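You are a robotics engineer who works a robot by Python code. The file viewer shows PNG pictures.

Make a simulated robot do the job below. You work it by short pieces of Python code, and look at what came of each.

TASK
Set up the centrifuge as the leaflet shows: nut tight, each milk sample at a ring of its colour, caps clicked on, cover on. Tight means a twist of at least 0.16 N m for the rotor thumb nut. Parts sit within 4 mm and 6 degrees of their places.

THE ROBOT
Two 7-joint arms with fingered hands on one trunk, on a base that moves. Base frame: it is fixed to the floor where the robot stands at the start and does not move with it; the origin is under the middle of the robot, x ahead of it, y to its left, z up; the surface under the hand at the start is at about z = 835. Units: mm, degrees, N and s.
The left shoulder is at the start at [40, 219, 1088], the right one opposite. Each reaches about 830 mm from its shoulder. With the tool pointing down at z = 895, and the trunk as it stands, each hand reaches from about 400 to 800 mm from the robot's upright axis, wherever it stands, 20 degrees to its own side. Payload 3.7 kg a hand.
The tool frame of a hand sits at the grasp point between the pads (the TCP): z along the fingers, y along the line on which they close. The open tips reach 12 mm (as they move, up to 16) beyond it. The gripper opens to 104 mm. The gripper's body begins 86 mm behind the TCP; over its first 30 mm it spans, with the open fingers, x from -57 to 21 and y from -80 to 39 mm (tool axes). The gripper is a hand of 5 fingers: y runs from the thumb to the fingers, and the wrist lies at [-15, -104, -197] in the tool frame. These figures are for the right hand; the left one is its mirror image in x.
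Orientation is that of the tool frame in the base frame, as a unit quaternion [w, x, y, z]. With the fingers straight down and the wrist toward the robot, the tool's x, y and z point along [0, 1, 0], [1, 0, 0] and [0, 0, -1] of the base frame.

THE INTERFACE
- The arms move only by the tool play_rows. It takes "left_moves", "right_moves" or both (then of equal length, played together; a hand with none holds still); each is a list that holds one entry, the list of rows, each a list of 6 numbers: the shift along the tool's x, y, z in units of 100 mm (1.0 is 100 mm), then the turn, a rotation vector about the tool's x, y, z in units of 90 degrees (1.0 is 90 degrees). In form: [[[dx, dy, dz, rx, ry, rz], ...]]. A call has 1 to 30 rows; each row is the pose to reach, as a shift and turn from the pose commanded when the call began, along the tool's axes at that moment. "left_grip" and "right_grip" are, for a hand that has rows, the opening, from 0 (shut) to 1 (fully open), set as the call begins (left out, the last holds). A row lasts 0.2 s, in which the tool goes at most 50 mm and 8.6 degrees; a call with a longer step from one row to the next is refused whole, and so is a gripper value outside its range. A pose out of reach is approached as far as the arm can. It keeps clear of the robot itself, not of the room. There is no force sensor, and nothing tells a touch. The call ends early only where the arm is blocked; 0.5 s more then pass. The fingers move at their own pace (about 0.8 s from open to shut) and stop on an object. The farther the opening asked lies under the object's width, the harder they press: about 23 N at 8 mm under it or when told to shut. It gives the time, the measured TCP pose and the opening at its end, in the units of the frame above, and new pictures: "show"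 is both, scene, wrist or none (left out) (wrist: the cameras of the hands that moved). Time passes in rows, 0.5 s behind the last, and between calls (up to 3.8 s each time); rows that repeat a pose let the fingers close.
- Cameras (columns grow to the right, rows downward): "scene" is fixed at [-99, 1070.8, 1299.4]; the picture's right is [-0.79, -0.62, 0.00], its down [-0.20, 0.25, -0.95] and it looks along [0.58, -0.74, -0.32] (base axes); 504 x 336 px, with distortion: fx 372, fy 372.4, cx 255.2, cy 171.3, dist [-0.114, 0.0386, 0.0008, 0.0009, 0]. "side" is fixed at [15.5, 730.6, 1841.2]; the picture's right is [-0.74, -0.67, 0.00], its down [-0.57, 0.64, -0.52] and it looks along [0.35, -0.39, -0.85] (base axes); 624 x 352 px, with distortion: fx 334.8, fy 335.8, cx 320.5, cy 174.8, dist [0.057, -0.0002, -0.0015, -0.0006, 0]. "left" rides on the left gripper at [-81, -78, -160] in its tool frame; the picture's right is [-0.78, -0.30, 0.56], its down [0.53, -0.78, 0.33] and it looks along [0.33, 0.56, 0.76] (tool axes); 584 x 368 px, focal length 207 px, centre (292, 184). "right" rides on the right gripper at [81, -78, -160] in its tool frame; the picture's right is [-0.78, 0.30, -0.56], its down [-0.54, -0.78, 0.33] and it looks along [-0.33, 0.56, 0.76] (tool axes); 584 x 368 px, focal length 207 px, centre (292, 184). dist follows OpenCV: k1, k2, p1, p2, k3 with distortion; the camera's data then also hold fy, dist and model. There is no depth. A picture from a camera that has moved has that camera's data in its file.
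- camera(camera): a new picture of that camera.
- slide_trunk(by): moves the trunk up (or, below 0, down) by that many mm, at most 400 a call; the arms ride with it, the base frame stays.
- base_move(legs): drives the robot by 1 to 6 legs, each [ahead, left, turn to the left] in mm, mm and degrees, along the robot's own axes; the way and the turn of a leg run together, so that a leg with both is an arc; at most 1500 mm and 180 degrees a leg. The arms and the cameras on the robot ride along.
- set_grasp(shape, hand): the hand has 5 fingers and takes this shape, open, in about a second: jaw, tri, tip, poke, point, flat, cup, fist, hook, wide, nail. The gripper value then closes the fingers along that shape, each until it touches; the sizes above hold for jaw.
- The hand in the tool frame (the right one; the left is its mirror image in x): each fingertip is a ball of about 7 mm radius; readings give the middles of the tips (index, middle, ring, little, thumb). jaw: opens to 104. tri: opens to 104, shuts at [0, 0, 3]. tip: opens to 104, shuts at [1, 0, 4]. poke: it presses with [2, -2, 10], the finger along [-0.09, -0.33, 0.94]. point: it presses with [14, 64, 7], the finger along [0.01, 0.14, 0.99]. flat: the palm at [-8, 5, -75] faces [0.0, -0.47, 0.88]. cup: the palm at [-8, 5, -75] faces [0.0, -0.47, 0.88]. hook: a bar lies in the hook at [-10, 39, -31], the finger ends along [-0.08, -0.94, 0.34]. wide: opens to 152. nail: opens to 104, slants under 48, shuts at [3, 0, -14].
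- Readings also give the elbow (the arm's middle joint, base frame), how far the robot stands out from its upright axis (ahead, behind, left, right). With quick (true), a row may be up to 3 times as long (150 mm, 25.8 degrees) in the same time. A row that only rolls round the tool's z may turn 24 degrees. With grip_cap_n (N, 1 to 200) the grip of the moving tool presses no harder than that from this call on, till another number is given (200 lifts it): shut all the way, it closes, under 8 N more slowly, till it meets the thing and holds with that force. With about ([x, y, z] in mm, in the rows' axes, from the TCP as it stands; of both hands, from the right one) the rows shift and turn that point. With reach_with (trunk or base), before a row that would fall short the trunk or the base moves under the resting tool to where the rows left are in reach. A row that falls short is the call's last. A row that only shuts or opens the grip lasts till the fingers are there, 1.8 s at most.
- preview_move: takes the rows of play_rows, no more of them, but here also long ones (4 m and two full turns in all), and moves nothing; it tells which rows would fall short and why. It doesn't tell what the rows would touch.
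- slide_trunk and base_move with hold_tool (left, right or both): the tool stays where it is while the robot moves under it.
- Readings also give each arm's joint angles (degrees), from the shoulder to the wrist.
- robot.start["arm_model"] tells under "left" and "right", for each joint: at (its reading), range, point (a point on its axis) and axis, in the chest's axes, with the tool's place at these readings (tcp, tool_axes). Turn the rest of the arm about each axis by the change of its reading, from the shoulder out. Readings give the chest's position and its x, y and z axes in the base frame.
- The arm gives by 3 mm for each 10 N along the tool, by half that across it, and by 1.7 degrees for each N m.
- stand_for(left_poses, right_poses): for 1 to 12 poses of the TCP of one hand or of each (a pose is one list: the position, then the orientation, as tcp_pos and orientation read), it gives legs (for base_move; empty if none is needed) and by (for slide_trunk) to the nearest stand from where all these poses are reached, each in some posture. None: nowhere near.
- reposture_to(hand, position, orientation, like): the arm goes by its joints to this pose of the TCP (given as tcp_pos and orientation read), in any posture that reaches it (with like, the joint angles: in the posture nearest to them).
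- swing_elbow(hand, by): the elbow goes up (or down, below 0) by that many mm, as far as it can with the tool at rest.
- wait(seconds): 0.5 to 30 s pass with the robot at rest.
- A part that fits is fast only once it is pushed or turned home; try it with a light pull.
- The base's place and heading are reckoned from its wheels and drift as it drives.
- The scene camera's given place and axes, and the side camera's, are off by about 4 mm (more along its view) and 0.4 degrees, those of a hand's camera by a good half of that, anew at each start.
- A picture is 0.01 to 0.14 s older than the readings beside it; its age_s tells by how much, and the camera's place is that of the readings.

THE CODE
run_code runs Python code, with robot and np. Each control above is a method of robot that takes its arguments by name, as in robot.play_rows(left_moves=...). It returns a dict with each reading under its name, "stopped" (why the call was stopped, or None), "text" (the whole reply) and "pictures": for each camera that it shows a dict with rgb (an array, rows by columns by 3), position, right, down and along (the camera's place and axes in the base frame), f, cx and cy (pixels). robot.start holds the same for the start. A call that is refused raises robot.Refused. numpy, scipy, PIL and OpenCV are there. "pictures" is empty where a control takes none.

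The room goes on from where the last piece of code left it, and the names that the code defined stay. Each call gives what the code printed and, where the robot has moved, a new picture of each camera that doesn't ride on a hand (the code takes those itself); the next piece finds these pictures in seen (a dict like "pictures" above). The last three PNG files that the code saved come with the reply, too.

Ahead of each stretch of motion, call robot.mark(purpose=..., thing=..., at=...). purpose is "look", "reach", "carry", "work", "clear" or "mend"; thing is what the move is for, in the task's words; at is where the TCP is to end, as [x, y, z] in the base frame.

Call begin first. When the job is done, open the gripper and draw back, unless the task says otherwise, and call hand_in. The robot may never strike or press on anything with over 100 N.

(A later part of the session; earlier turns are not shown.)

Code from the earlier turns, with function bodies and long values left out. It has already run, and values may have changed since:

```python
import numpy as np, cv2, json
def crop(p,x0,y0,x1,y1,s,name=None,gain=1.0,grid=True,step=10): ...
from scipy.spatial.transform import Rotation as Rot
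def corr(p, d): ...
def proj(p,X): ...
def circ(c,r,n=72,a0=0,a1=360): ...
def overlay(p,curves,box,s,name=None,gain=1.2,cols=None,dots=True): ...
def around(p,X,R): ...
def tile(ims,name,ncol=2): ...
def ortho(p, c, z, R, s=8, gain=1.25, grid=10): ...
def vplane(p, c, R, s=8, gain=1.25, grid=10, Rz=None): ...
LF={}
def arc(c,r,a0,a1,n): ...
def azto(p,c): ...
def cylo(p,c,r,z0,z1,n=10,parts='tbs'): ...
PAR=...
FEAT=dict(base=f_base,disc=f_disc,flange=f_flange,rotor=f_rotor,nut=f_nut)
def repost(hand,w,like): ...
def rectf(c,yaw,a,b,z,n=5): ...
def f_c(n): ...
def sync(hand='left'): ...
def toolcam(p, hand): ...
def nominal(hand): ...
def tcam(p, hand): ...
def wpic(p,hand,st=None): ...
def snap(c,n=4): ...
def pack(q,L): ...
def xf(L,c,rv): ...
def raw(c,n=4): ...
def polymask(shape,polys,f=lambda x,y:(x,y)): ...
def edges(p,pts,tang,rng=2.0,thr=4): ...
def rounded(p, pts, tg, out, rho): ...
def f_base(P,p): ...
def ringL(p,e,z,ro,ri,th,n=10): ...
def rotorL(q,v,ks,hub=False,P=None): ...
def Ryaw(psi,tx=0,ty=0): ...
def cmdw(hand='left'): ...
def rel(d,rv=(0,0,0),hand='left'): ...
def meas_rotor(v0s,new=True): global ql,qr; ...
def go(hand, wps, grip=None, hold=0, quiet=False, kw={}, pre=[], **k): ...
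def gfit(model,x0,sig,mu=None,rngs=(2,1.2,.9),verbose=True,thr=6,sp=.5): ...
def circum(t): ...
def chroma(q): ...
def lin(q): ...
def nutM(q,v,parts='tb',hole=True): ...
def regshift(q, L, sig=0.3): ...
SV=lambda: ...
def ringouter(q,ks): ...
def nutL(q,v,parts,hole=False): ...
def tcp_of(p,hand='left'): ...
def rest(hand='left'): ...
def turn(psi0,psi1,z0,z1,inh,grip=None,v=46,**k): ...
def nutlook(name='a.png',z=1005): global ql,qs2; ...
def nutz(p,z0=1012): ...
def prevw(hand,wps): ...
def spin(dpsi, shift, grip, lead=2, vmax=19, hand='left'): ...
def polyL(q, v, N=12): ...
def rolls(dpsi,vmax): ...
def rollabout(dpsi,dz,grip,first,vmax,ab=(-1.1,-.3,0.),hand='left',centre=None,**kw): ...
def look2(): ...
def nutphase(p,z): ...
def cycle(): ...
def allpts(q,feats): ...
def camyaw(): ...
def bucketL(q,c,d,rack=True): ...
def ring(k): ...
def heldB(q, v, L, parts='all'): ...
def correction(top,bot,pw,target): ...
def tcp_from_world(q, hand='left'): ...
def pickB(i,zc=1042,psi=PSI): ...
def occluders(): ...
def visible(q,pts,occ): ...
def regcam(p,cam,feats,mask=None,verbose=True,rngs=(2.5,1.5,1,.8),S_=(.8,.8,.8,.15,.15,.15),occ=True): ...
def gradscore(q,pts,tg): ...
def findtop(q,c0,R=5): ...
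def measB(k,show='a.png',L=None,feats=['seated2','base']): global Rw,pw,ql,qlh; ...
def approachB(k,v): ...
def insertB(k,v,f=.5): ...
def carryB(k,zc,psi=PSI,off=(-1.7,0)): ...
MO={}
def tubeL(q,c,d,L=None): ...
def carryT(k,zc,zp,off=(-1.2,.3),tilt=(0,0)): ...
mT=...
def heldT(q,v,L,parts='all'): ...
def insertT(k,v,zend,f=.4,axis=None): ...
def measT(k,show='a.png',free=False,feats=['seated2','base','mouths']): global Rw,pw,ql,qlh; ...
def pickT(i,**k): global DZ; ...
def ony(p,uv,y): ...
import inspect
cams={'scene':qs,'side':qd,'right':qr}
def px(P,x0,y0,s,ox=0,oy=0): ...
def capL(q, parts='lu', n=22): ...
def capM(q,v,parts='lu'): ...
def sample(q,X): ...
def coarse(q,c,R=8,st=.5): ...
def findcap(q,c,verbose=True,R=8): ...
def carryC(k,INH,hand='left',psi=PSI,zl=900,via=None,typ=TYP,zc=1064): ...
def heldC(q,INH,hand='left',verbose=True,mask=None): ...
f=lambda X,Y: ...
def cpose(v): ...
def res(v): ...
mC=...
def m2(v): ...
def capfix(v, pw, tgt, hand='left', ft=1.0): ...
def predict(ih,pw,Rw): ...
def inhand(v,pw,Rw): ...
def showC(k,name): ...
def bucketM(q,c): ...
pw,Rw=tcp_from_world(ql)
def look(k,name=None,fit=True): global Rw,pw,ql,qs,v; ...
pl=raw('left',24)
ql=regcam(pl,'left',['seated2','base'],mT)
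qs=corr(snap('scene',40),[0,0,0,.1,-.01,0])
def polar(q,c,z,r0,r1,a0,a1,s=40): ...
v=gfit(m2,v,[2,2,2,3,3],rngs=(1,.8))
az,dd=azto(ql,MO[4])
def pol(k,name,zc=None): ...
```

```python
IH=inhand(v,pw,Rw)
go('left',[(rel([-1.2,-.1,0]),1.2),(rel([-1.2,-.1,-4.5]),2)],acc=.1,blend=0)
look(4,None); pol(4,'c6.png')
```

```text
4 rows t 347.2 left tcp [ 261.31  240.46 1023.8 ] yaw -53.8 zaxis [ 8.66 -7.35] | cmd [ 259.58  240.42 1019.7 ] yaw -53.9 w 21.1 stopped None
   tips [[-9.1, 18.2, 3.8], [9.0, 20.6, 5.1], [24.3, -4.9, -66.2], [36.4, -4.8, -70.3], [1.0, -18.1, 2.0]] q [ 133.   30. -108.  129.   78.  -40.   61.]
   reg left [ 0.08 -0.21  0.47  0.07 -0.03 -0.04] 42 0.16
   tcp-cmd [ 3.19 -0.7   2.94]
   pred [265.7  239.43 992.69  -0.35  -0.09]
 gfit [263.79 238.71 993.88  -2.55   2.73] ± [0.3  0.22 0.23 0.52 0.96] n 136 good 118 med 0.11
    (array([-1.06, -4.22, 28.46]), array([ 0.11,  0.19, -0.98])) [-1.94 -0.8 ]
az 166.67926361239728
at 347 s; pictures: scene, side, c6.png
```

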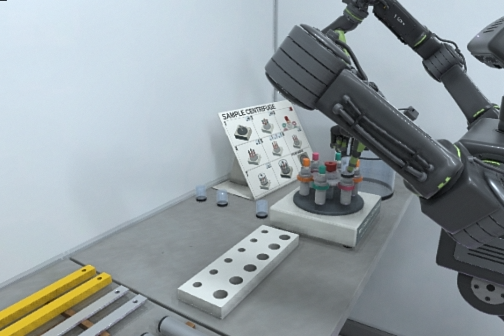

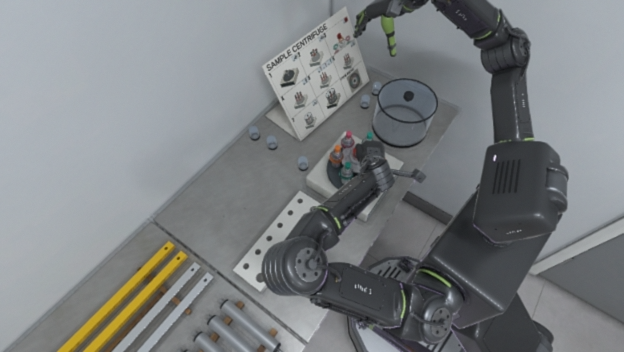

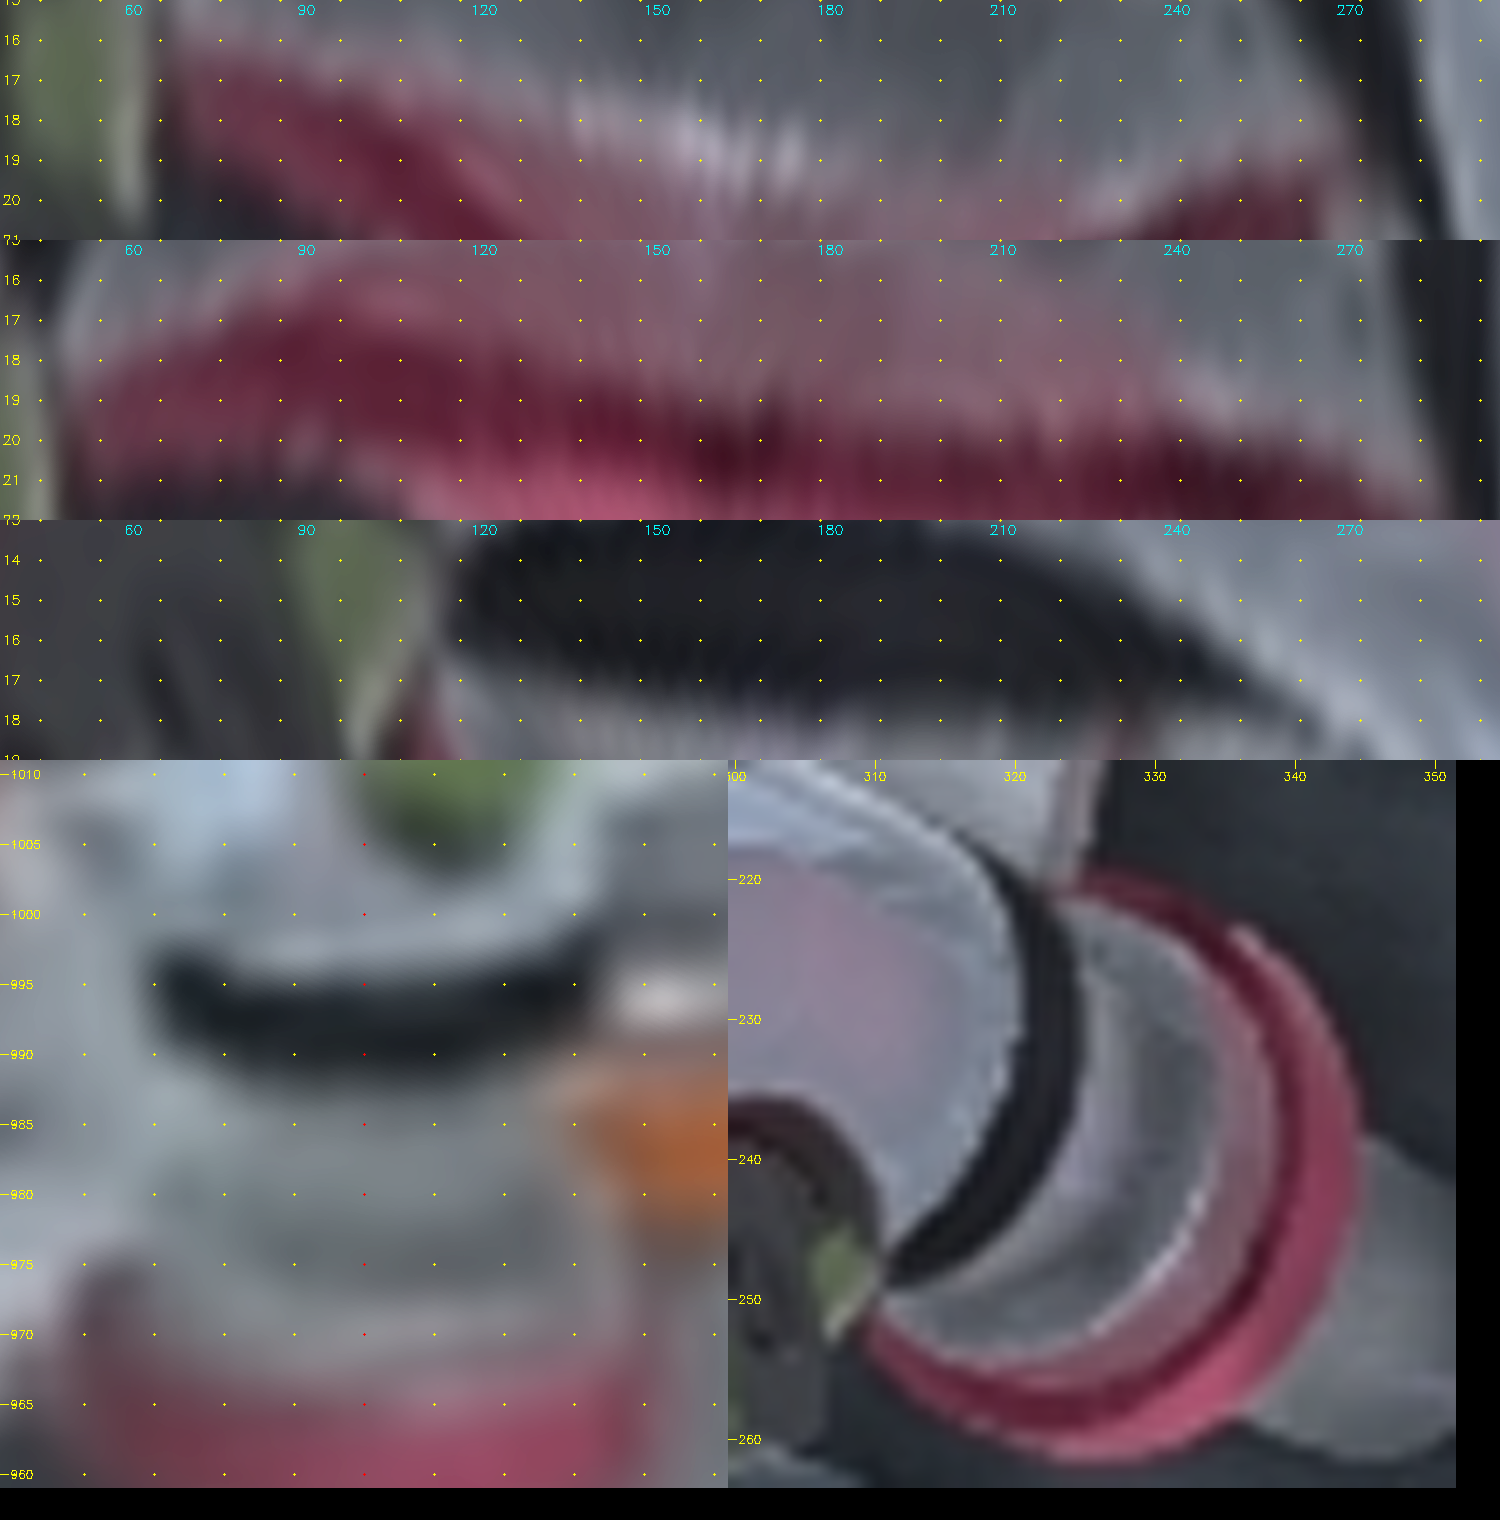

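```python
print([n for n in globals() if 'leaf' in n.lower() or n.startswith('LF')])
# leaflet plane: bottom edge x~577 at y=219.., top x=726,z=1100
ex=np.array([np.sin(np.radians(6.6)),-np.cos(np.radians(6.6)),0]); 
P0=np.array([552.,219,838]); 
ims=[]
for n in ['l0','r0','l5','l7','l8','l1','r1']:
    q=cams[n]; X=np.array([650.,-130,950]); uv=proj(q,X); print(n,uv,np.linalg.norm(X-q['position']))
pl=raw('left',16)
crop(pl,130,20,300,190,9,'d1.png',1.3)
pr=raw('right',16); crop(pr,170,110,360,250,8,'d2.png',1.3)
```

```text
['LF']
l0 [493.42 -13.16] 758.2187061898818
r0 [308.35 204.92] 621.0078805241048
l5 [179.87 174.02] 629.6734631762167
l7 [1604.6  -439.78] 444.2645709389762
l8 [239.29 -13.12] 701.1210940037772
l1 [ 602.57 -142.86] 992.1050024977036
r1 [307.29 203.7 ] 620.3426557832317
at 347 s; pictures: d1.png, d2.png
```

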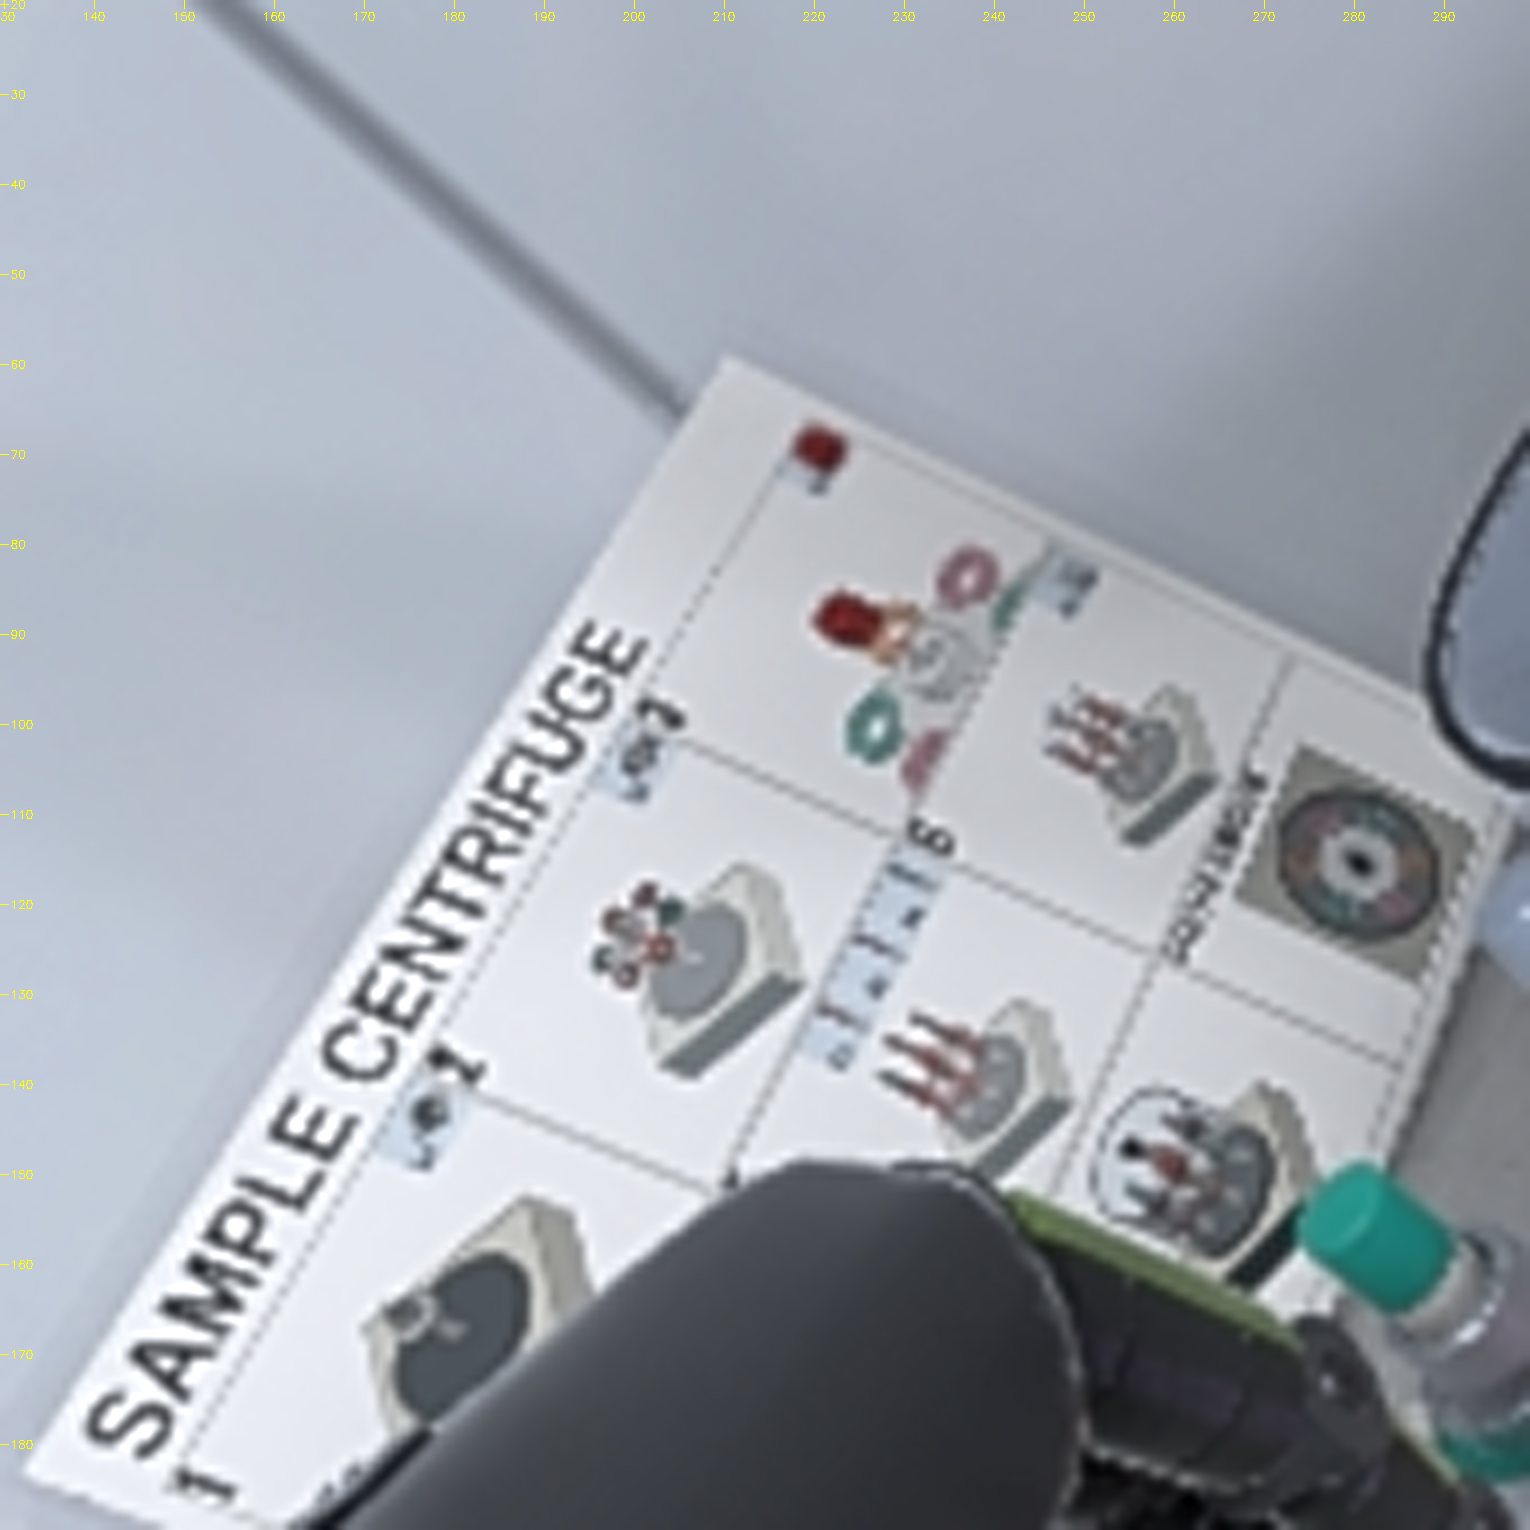

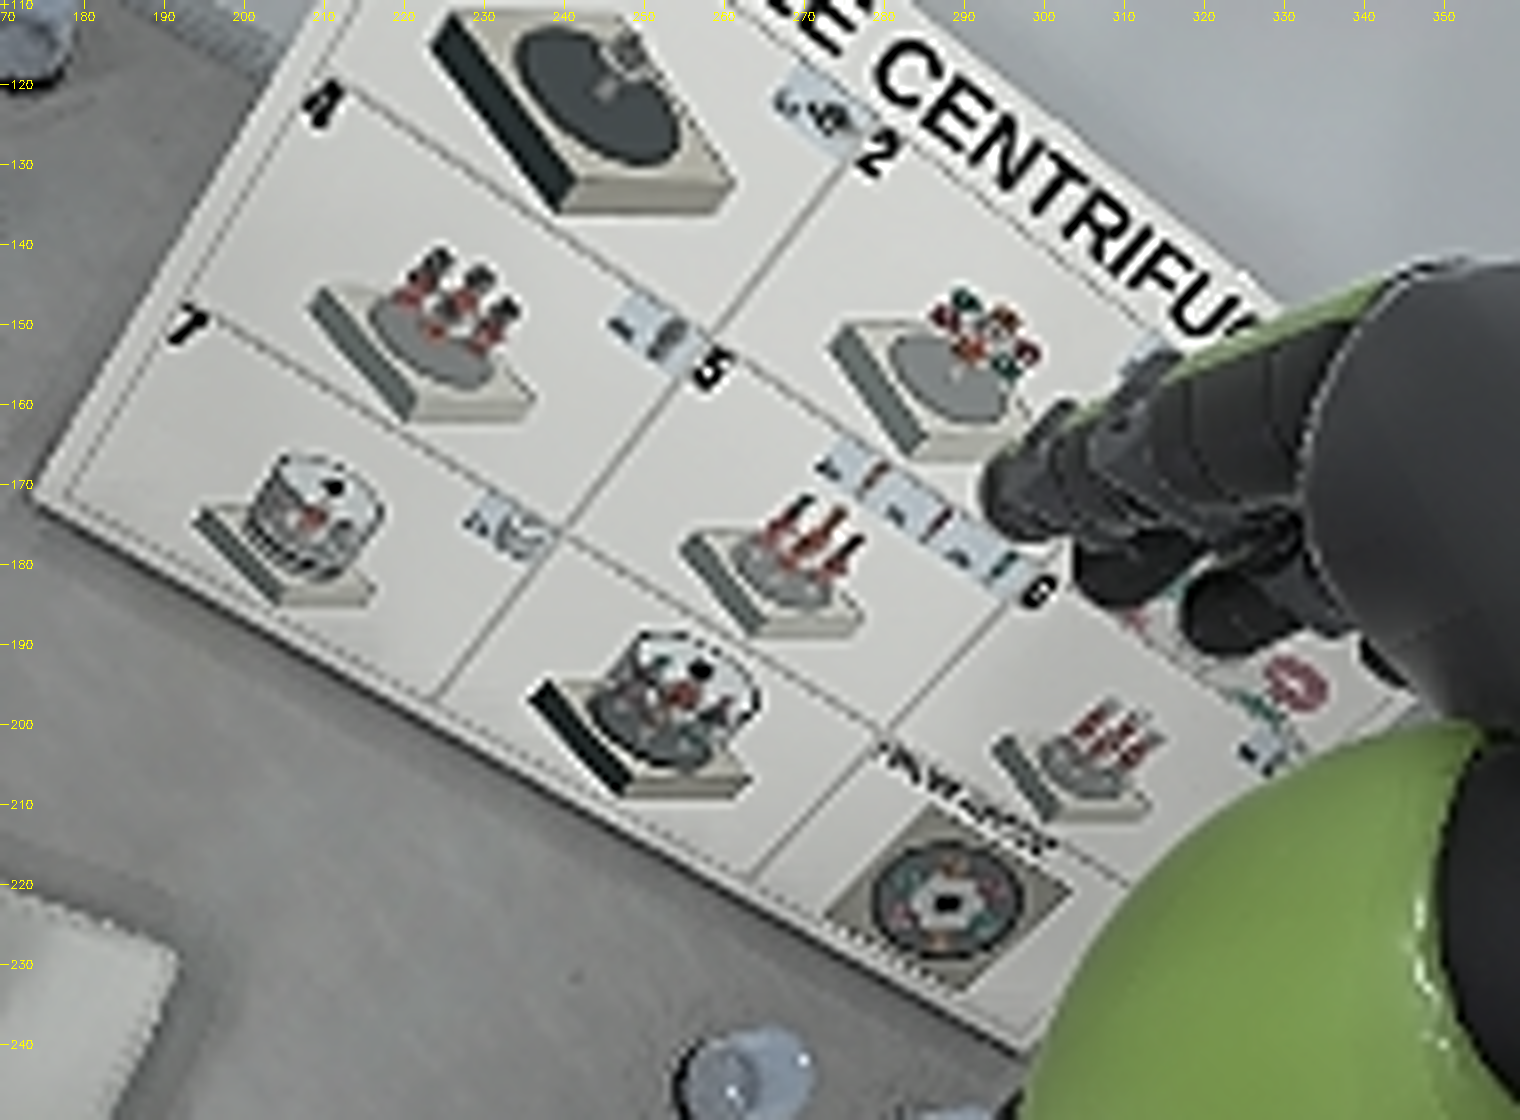

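```python
pl=raw('left',30); ql=regcam(pl,'left',['seated2','base'],mT); ql['mask']=mC
pr=raw('right',30); qr=regcam(pr,'right',['seated2','base'],None)
qs=corr(snap('scene',40),[0,0,0,.1,-.01,0])
tile([vplane(ql,[*MO[5],985],26,s=16,gain=1.6,grid=5),vplane(ql,[*MO[4],985],26,s=16,gain=1.6,grid=5),ortho(qr,MO[0],993,26,s=16,gain=1.5,grid=5),vplane(qs,[*MO[3],985],26,s=16,gain=1.3,grid=5)],'d3.png',2)
ims=[]
for n in ['l5','l6','l7','l8']:
    ims.append(cv2.resize(cams[n]['rgb'],(876,552)))
tile(ims,'d4.png',2)
```

```text
reg left [ 0.07 -0.18  0.5   0.07 -0.03 -0.04] 42 0.16
   reg right [ 0.07  0.34 -0.19 -0.06  0.09 -0.02] 99 0.26
at 347 s; pictures: d3.png, d4.png
```

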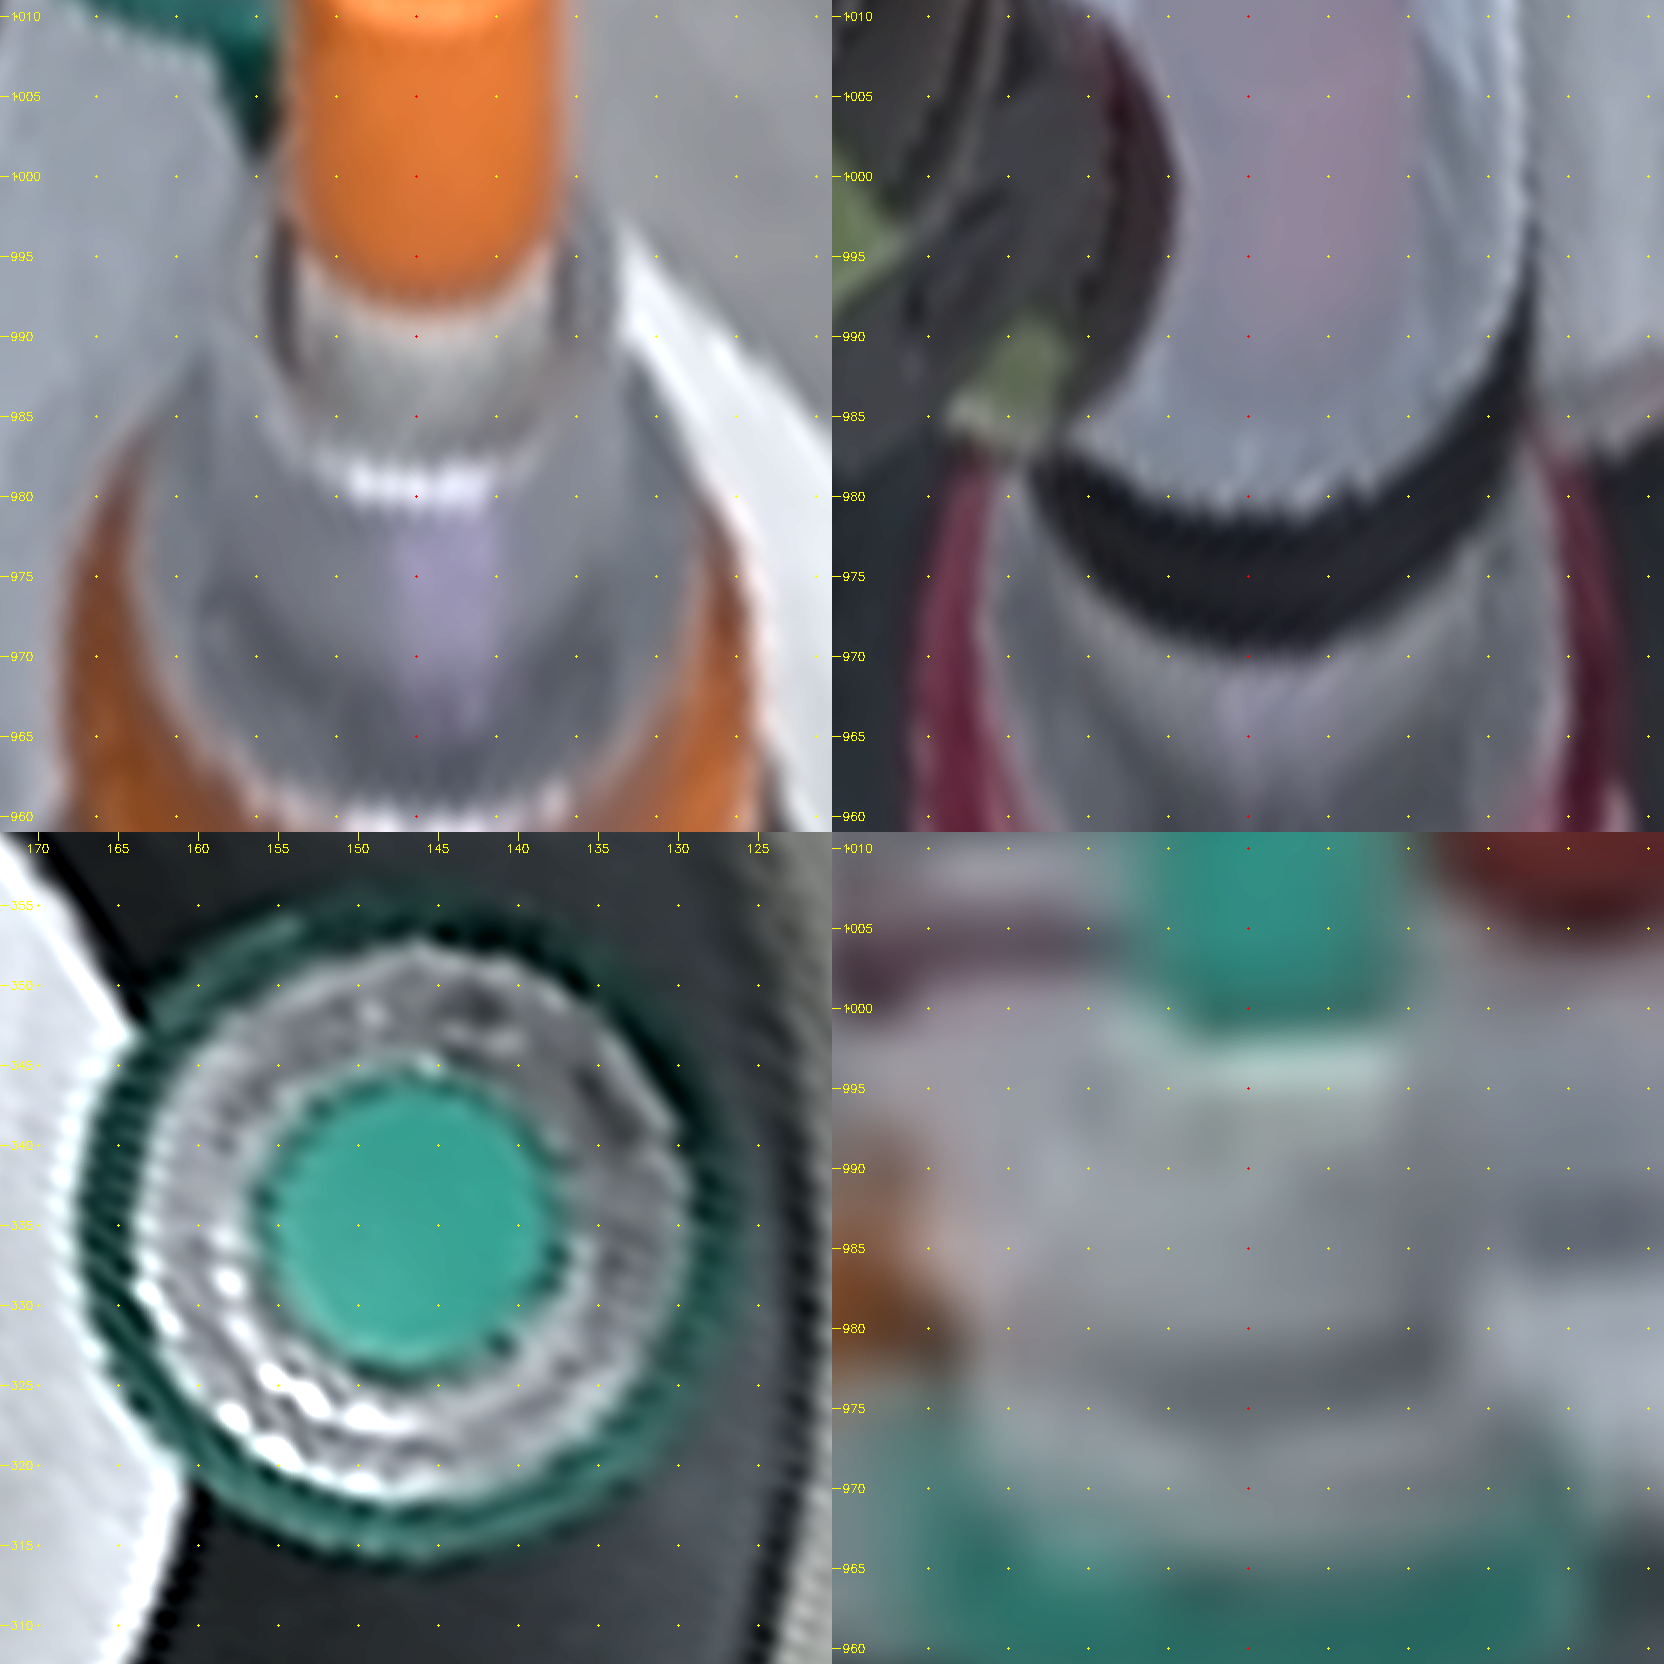

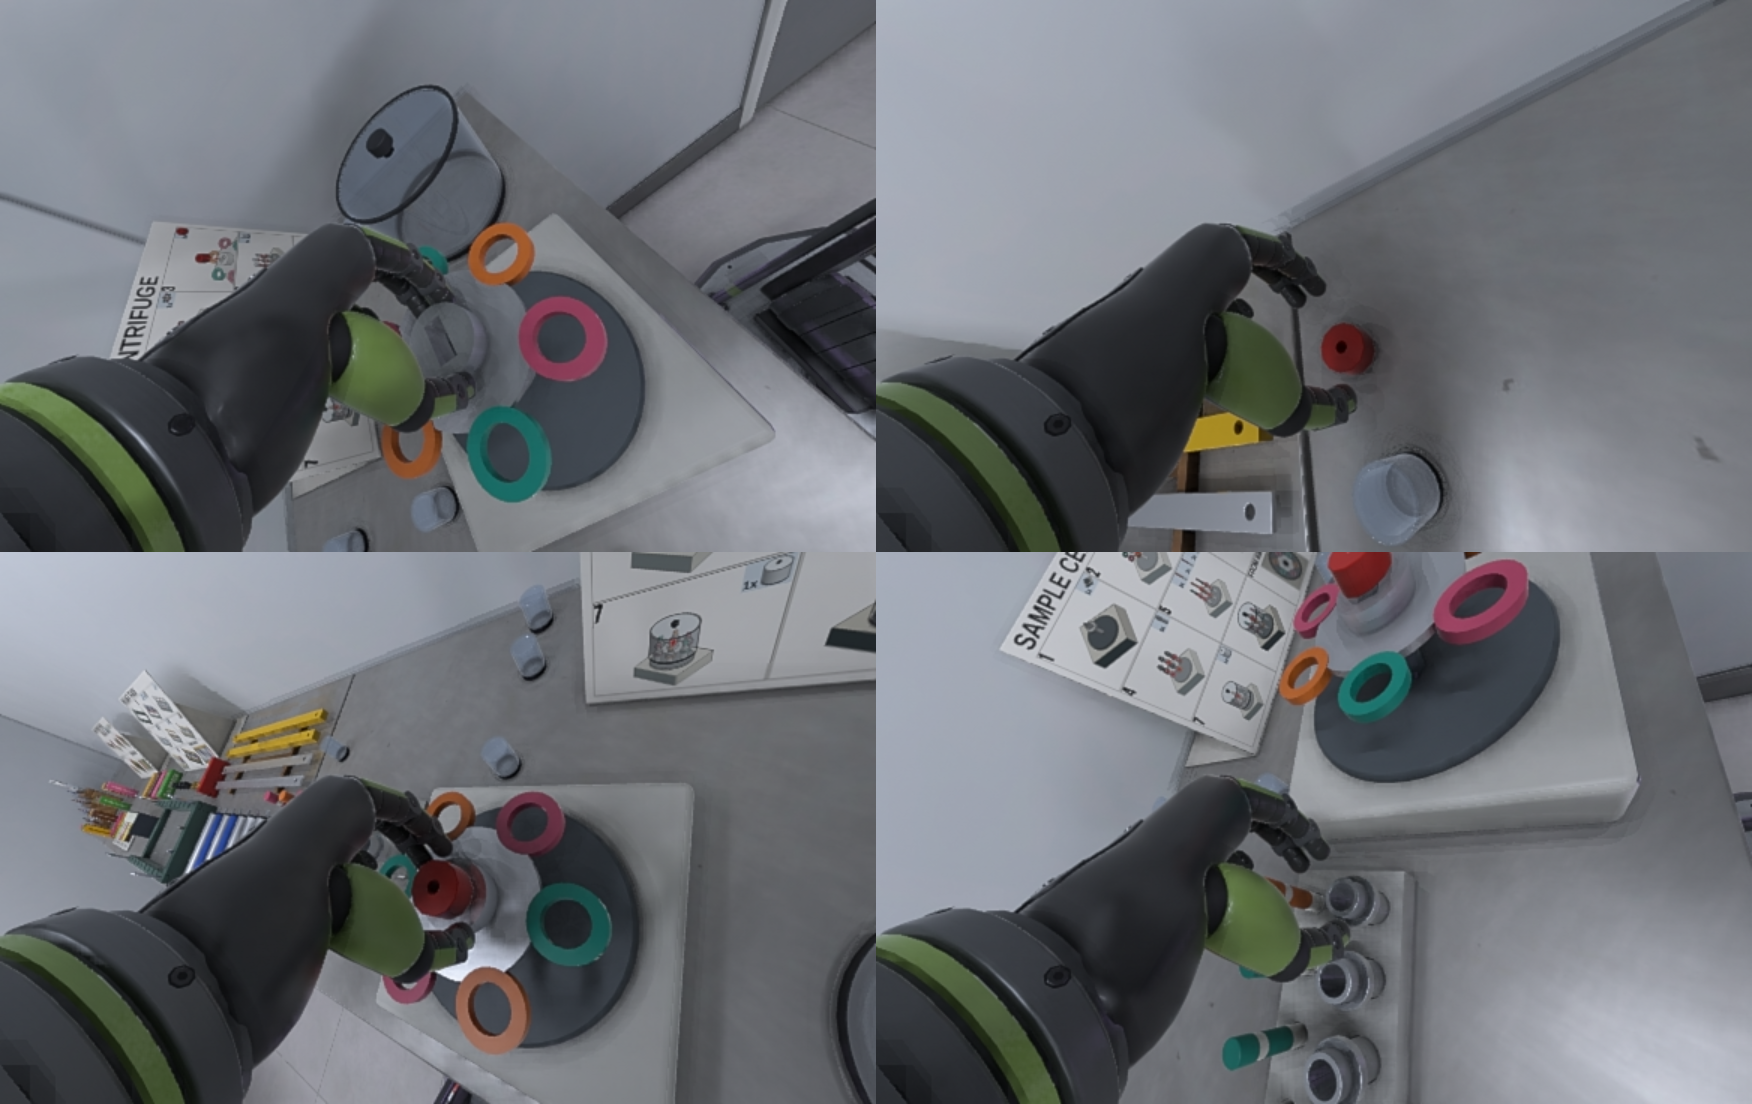

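```python
tile([crop(cams['l7'],415,30,485,100,12,None,1.4),crop(cams['l8'],165,20,285,120,8,None,1.3)],'d5.png')
print(type(LF), getattr(LF,'shape',None))
```

```text
<class 'dict'> None
at 347 s; pictures: d5.png
```

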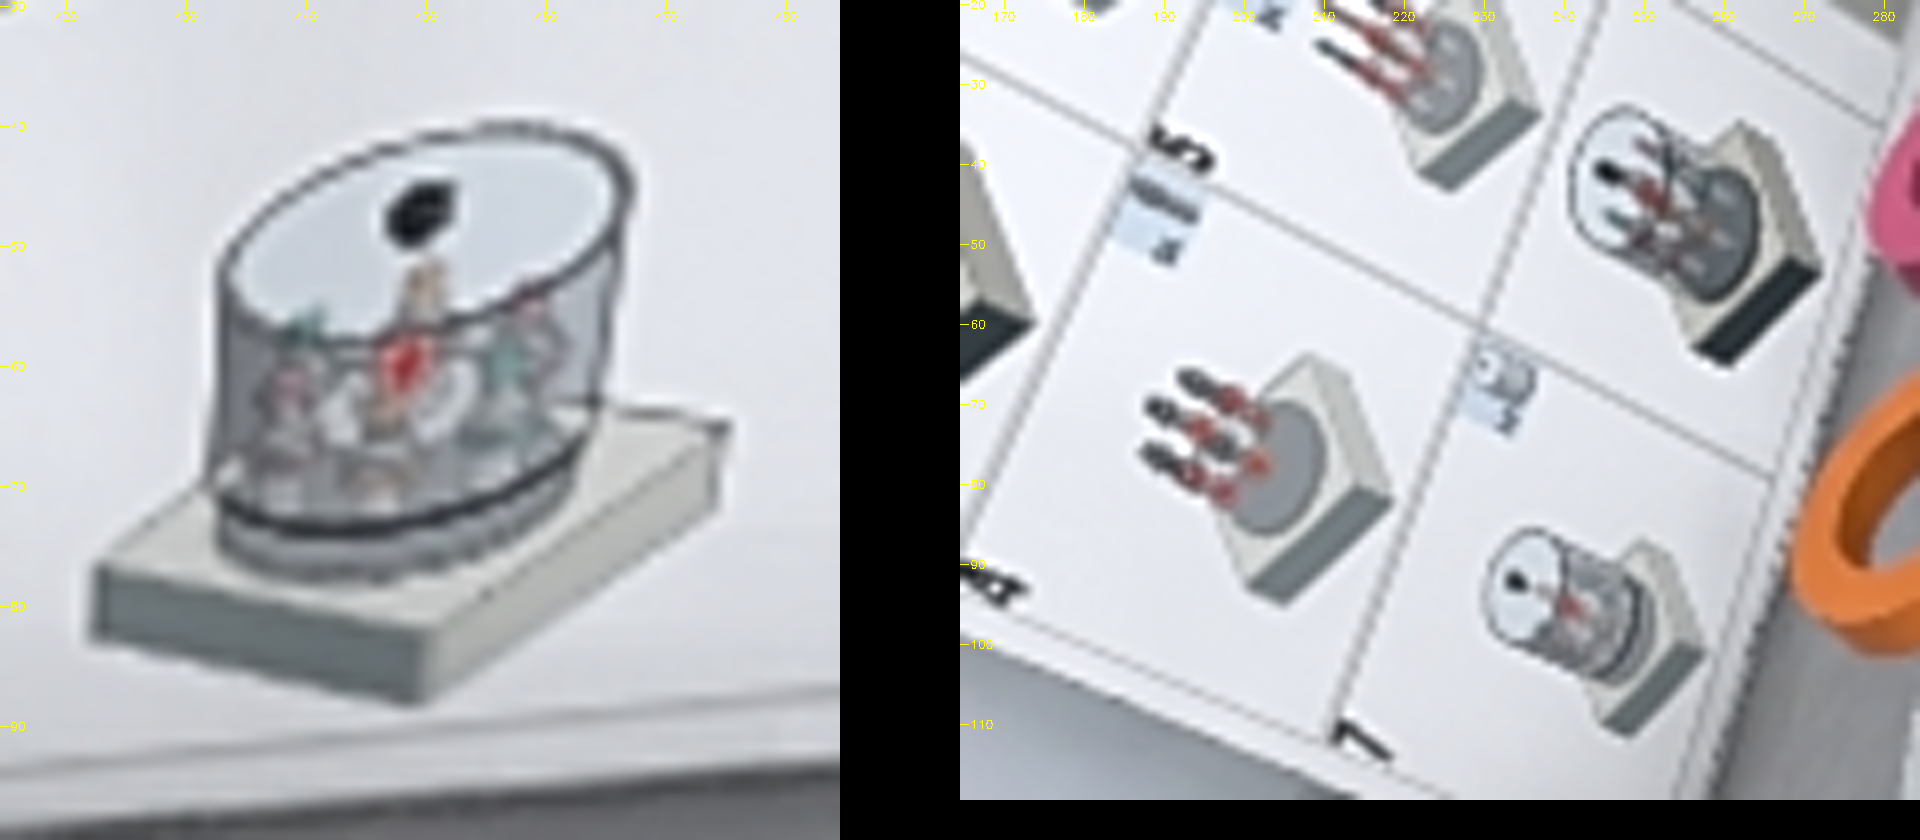

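```python
ql5=dict(ql); ql5['mask']=mT
def bm(q,c,zn,rn,zc,rc,parts):
    az,d=azto(q,c); o=[]
    if 'S' in parts: o+=cylo(q,c,rn,zc+2,zn-1,16,'s')
    if 'F' in parts: o+=[arc([*c,zn],rn,az+95,az+135,8),arc([*c,zn],rn,az-135,az-95,8)]
    if 'C' in parts: o+=[arc([*c,zc],rc,az+85,az+125,8),arc([*c,zc],rc,az-125,az-85,8)]
    if 'B' in parts: o+=[arc([*c,970.2],rc,az-70,az+70,20)]
    if 'O' in parts: o+=[arc([*c,zc],rc,0,360,40)]
    return pack(q,o)
ims=[]
for q in (ql5,qr,qs,snap('side',20)):
    k=5; cur=[circ([*MO[k],993],13,30),circ([*MO[k],978],18,40),circ([*MO[k],1015],8.4,24),circ([*ring(k),963],22,40),circ([*ring(k),970],22,40)]
    b_=around(q,np.array([*MO[k],992.]),38); ims.append(overlay(q,cur,b_,850/(b_[2]-b_[0]),None,1.4))
tile(ims,'d6.png',2)
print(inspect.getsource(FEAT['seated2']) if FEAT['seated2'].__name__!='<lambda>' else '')
print({k:round(v_,2) for k,v_ in PAR.items() if not k[0] in 'lr' or k.startswith('ro') or k.startswith('ri')})
```

```text
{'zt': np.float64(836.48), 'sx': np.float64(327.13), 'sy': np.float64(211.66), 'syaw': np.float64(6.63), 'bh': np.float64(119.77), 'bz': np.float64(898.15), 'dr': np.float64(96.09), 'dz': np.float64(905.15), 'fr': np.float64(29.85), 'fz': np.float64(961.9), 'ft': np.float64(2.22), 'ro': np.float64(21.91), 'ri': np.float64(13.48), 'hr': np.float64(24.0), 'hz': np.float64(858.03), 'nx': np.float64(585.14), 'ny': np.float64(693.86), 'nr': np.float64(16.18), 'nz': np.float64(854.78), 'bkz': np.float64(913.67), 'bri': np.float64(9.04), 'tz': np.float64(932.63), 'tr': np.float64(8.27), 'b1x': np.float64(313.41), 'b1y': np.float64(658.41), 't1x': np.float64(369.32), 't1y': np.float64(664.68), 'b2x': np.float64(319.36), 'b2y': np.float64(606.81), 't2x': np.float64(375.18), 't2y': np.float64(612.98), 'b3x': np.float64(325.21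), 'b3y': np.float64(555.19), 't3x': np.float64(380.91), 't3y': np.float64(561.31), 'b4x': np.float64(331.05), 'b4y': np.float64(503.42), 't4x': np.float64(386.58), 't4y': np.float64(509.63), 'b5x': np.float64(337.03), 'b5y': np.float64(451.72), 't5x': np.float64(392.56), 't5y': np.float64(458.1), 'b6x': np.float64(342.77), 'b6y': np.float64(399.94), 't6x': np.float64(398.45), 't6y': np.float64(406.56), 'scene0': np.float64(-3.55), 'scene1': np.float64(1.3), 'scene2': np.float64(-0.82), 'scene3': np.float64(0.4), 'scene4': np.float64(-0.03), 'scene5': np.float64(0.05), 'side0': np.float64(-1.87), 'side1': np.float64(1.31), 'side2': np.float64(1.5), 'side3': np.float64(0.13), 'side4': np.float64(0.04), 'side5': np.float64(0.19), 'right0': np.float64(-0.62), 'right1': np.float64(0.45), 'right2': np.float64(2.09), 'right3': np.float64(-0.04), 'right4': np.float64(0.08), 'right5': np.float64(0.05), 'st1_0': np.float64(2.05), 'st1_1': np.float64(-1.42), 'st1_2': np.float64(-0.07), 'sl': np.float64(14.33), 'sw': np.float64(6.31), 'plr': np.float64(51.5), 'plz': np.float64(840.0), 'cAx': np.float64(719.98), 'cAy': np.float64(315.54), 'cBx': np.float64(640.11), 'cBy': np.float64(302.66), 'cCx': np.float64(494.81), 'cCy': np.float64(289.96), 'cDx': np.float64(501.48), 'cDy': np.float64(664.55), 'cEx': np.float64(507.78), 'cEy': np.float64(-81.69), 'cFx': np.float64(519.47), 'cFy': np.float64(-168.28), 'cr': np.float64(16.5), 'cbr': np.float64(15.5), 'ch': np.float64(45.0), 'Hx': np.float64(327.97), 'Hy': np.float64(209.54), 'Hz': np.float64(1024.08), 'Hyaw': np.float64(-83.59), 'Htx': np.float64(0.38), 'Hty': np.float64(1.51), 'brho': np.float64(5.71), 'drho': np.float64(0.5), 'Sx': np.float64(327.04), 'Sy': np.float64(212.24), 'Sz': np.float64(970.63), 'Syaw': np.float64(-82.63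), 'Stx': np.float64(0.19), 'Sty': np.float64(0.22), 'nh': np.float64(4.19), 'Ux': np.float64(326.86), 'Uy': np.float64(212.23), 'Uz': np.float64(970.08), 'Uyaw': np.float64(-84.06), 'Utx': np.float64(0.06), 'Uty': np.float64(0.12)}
at 347 s; pictures: d6.png
```

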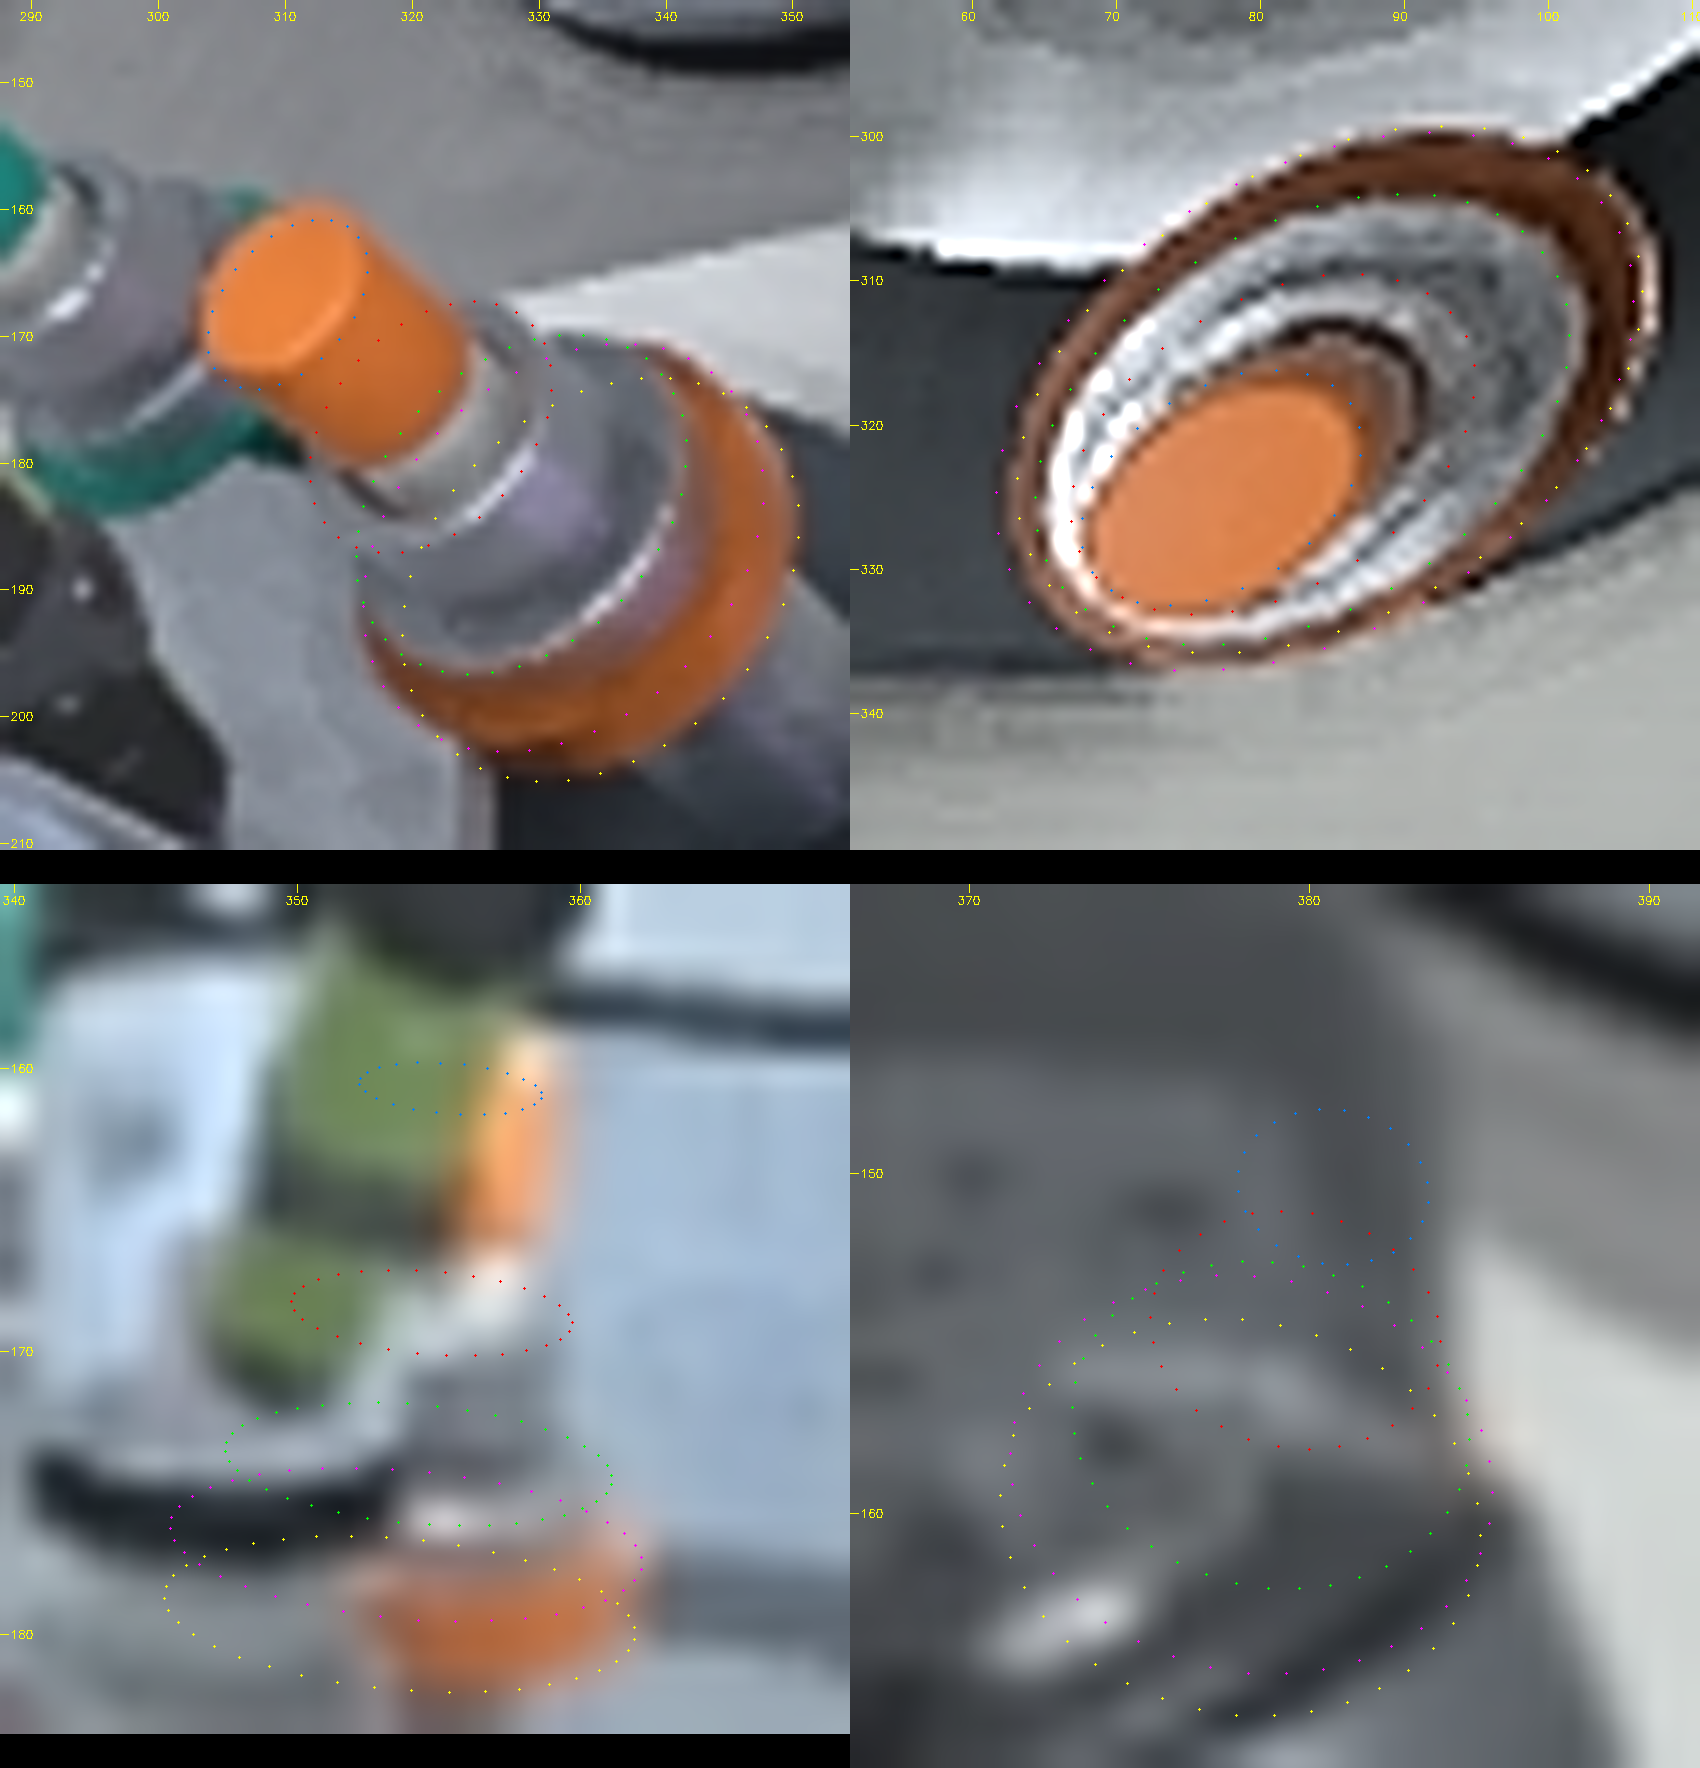

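```python
pw,Rw=tcp_from_world(ql); qs['mask']=None
v=gfit(m2,v,[2,2,2,3,3],rngs=(1,.8)); IH=inhand(v,pw,Rw)
u=np.array([-.8,-.6]); neck=np.array([264.6,238.7])
rvT=np.array([3.3,-4.4])-np.array(v[3:5])*.85
R=Rot.from_rotvec(np.radians([*rvT,0])).as_matrix()
tg=np.r_[neck+1.3*u,996.3]
pw_new=tg-R@(v[:3]-pw)            # camera-derived TCP wanted
cmd_new=pw_new-np.array([1.5,-1.5,.6]); d=cmd_new-cmdw()[0]; print(d,rvT)
robot.mark(purpose='mend',thing='cap',at=[float(x) for x in cmd_new])
go('left',[(rel([.5,.3,5.5]),3),(rel(d,[*rvT,0]),14)],acc=.1,blend=.5)
look(4,'e1.png'); pol(4,'e2.png')
```

```text
gfit [263.69 238.71 993.93  -2.65   3.09] ± [0.3  0.22 0.23 0.53 0.96] n 136 good 119 med 0.13
[-1.9  -2.74  4.33] [ 5.55 -7.02]
8 rows t 349.1 left tcp [ 257.5   237.37 1023.6 ] yaw -55.4 zaxis [15.52 -1.57] | cmd [ 257.68  237.68 1024.04] yaw -55.6 w 20.2 stopped None
   tips [[-9.9, 17.9, 4.7], [9.0, 20.6, 5.1], [24.3, -4.9, -66.2], [36.4, -4.8, -70.3], [-0.3, -18.2, 1.4]] q [ 136.   25. -107.  131.   73.  -46.   65.]
   reg left [ 0.05 -0.34  0.55  0.1  -0.02 -0.05] 47 0.19
   tcp-cmd [ 1.1  -1.11  0.02]
   pred [263.15 238.44 995.73   3.16  -3.93]
 gfit [264.95 238.96 994.88   5.47  -7.27] ± [0.26 0.21 0.2  0.5  0.77] n 130 good 123 med 0.10
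    (array([ 0.37, -3.85, 29.67]), array([ 0.04,  0.19, -0.98])) [-0.77 -0.55]
az 174.1907583892939
at 349 s; pictures: scene, side, e1.png, e2.png
```

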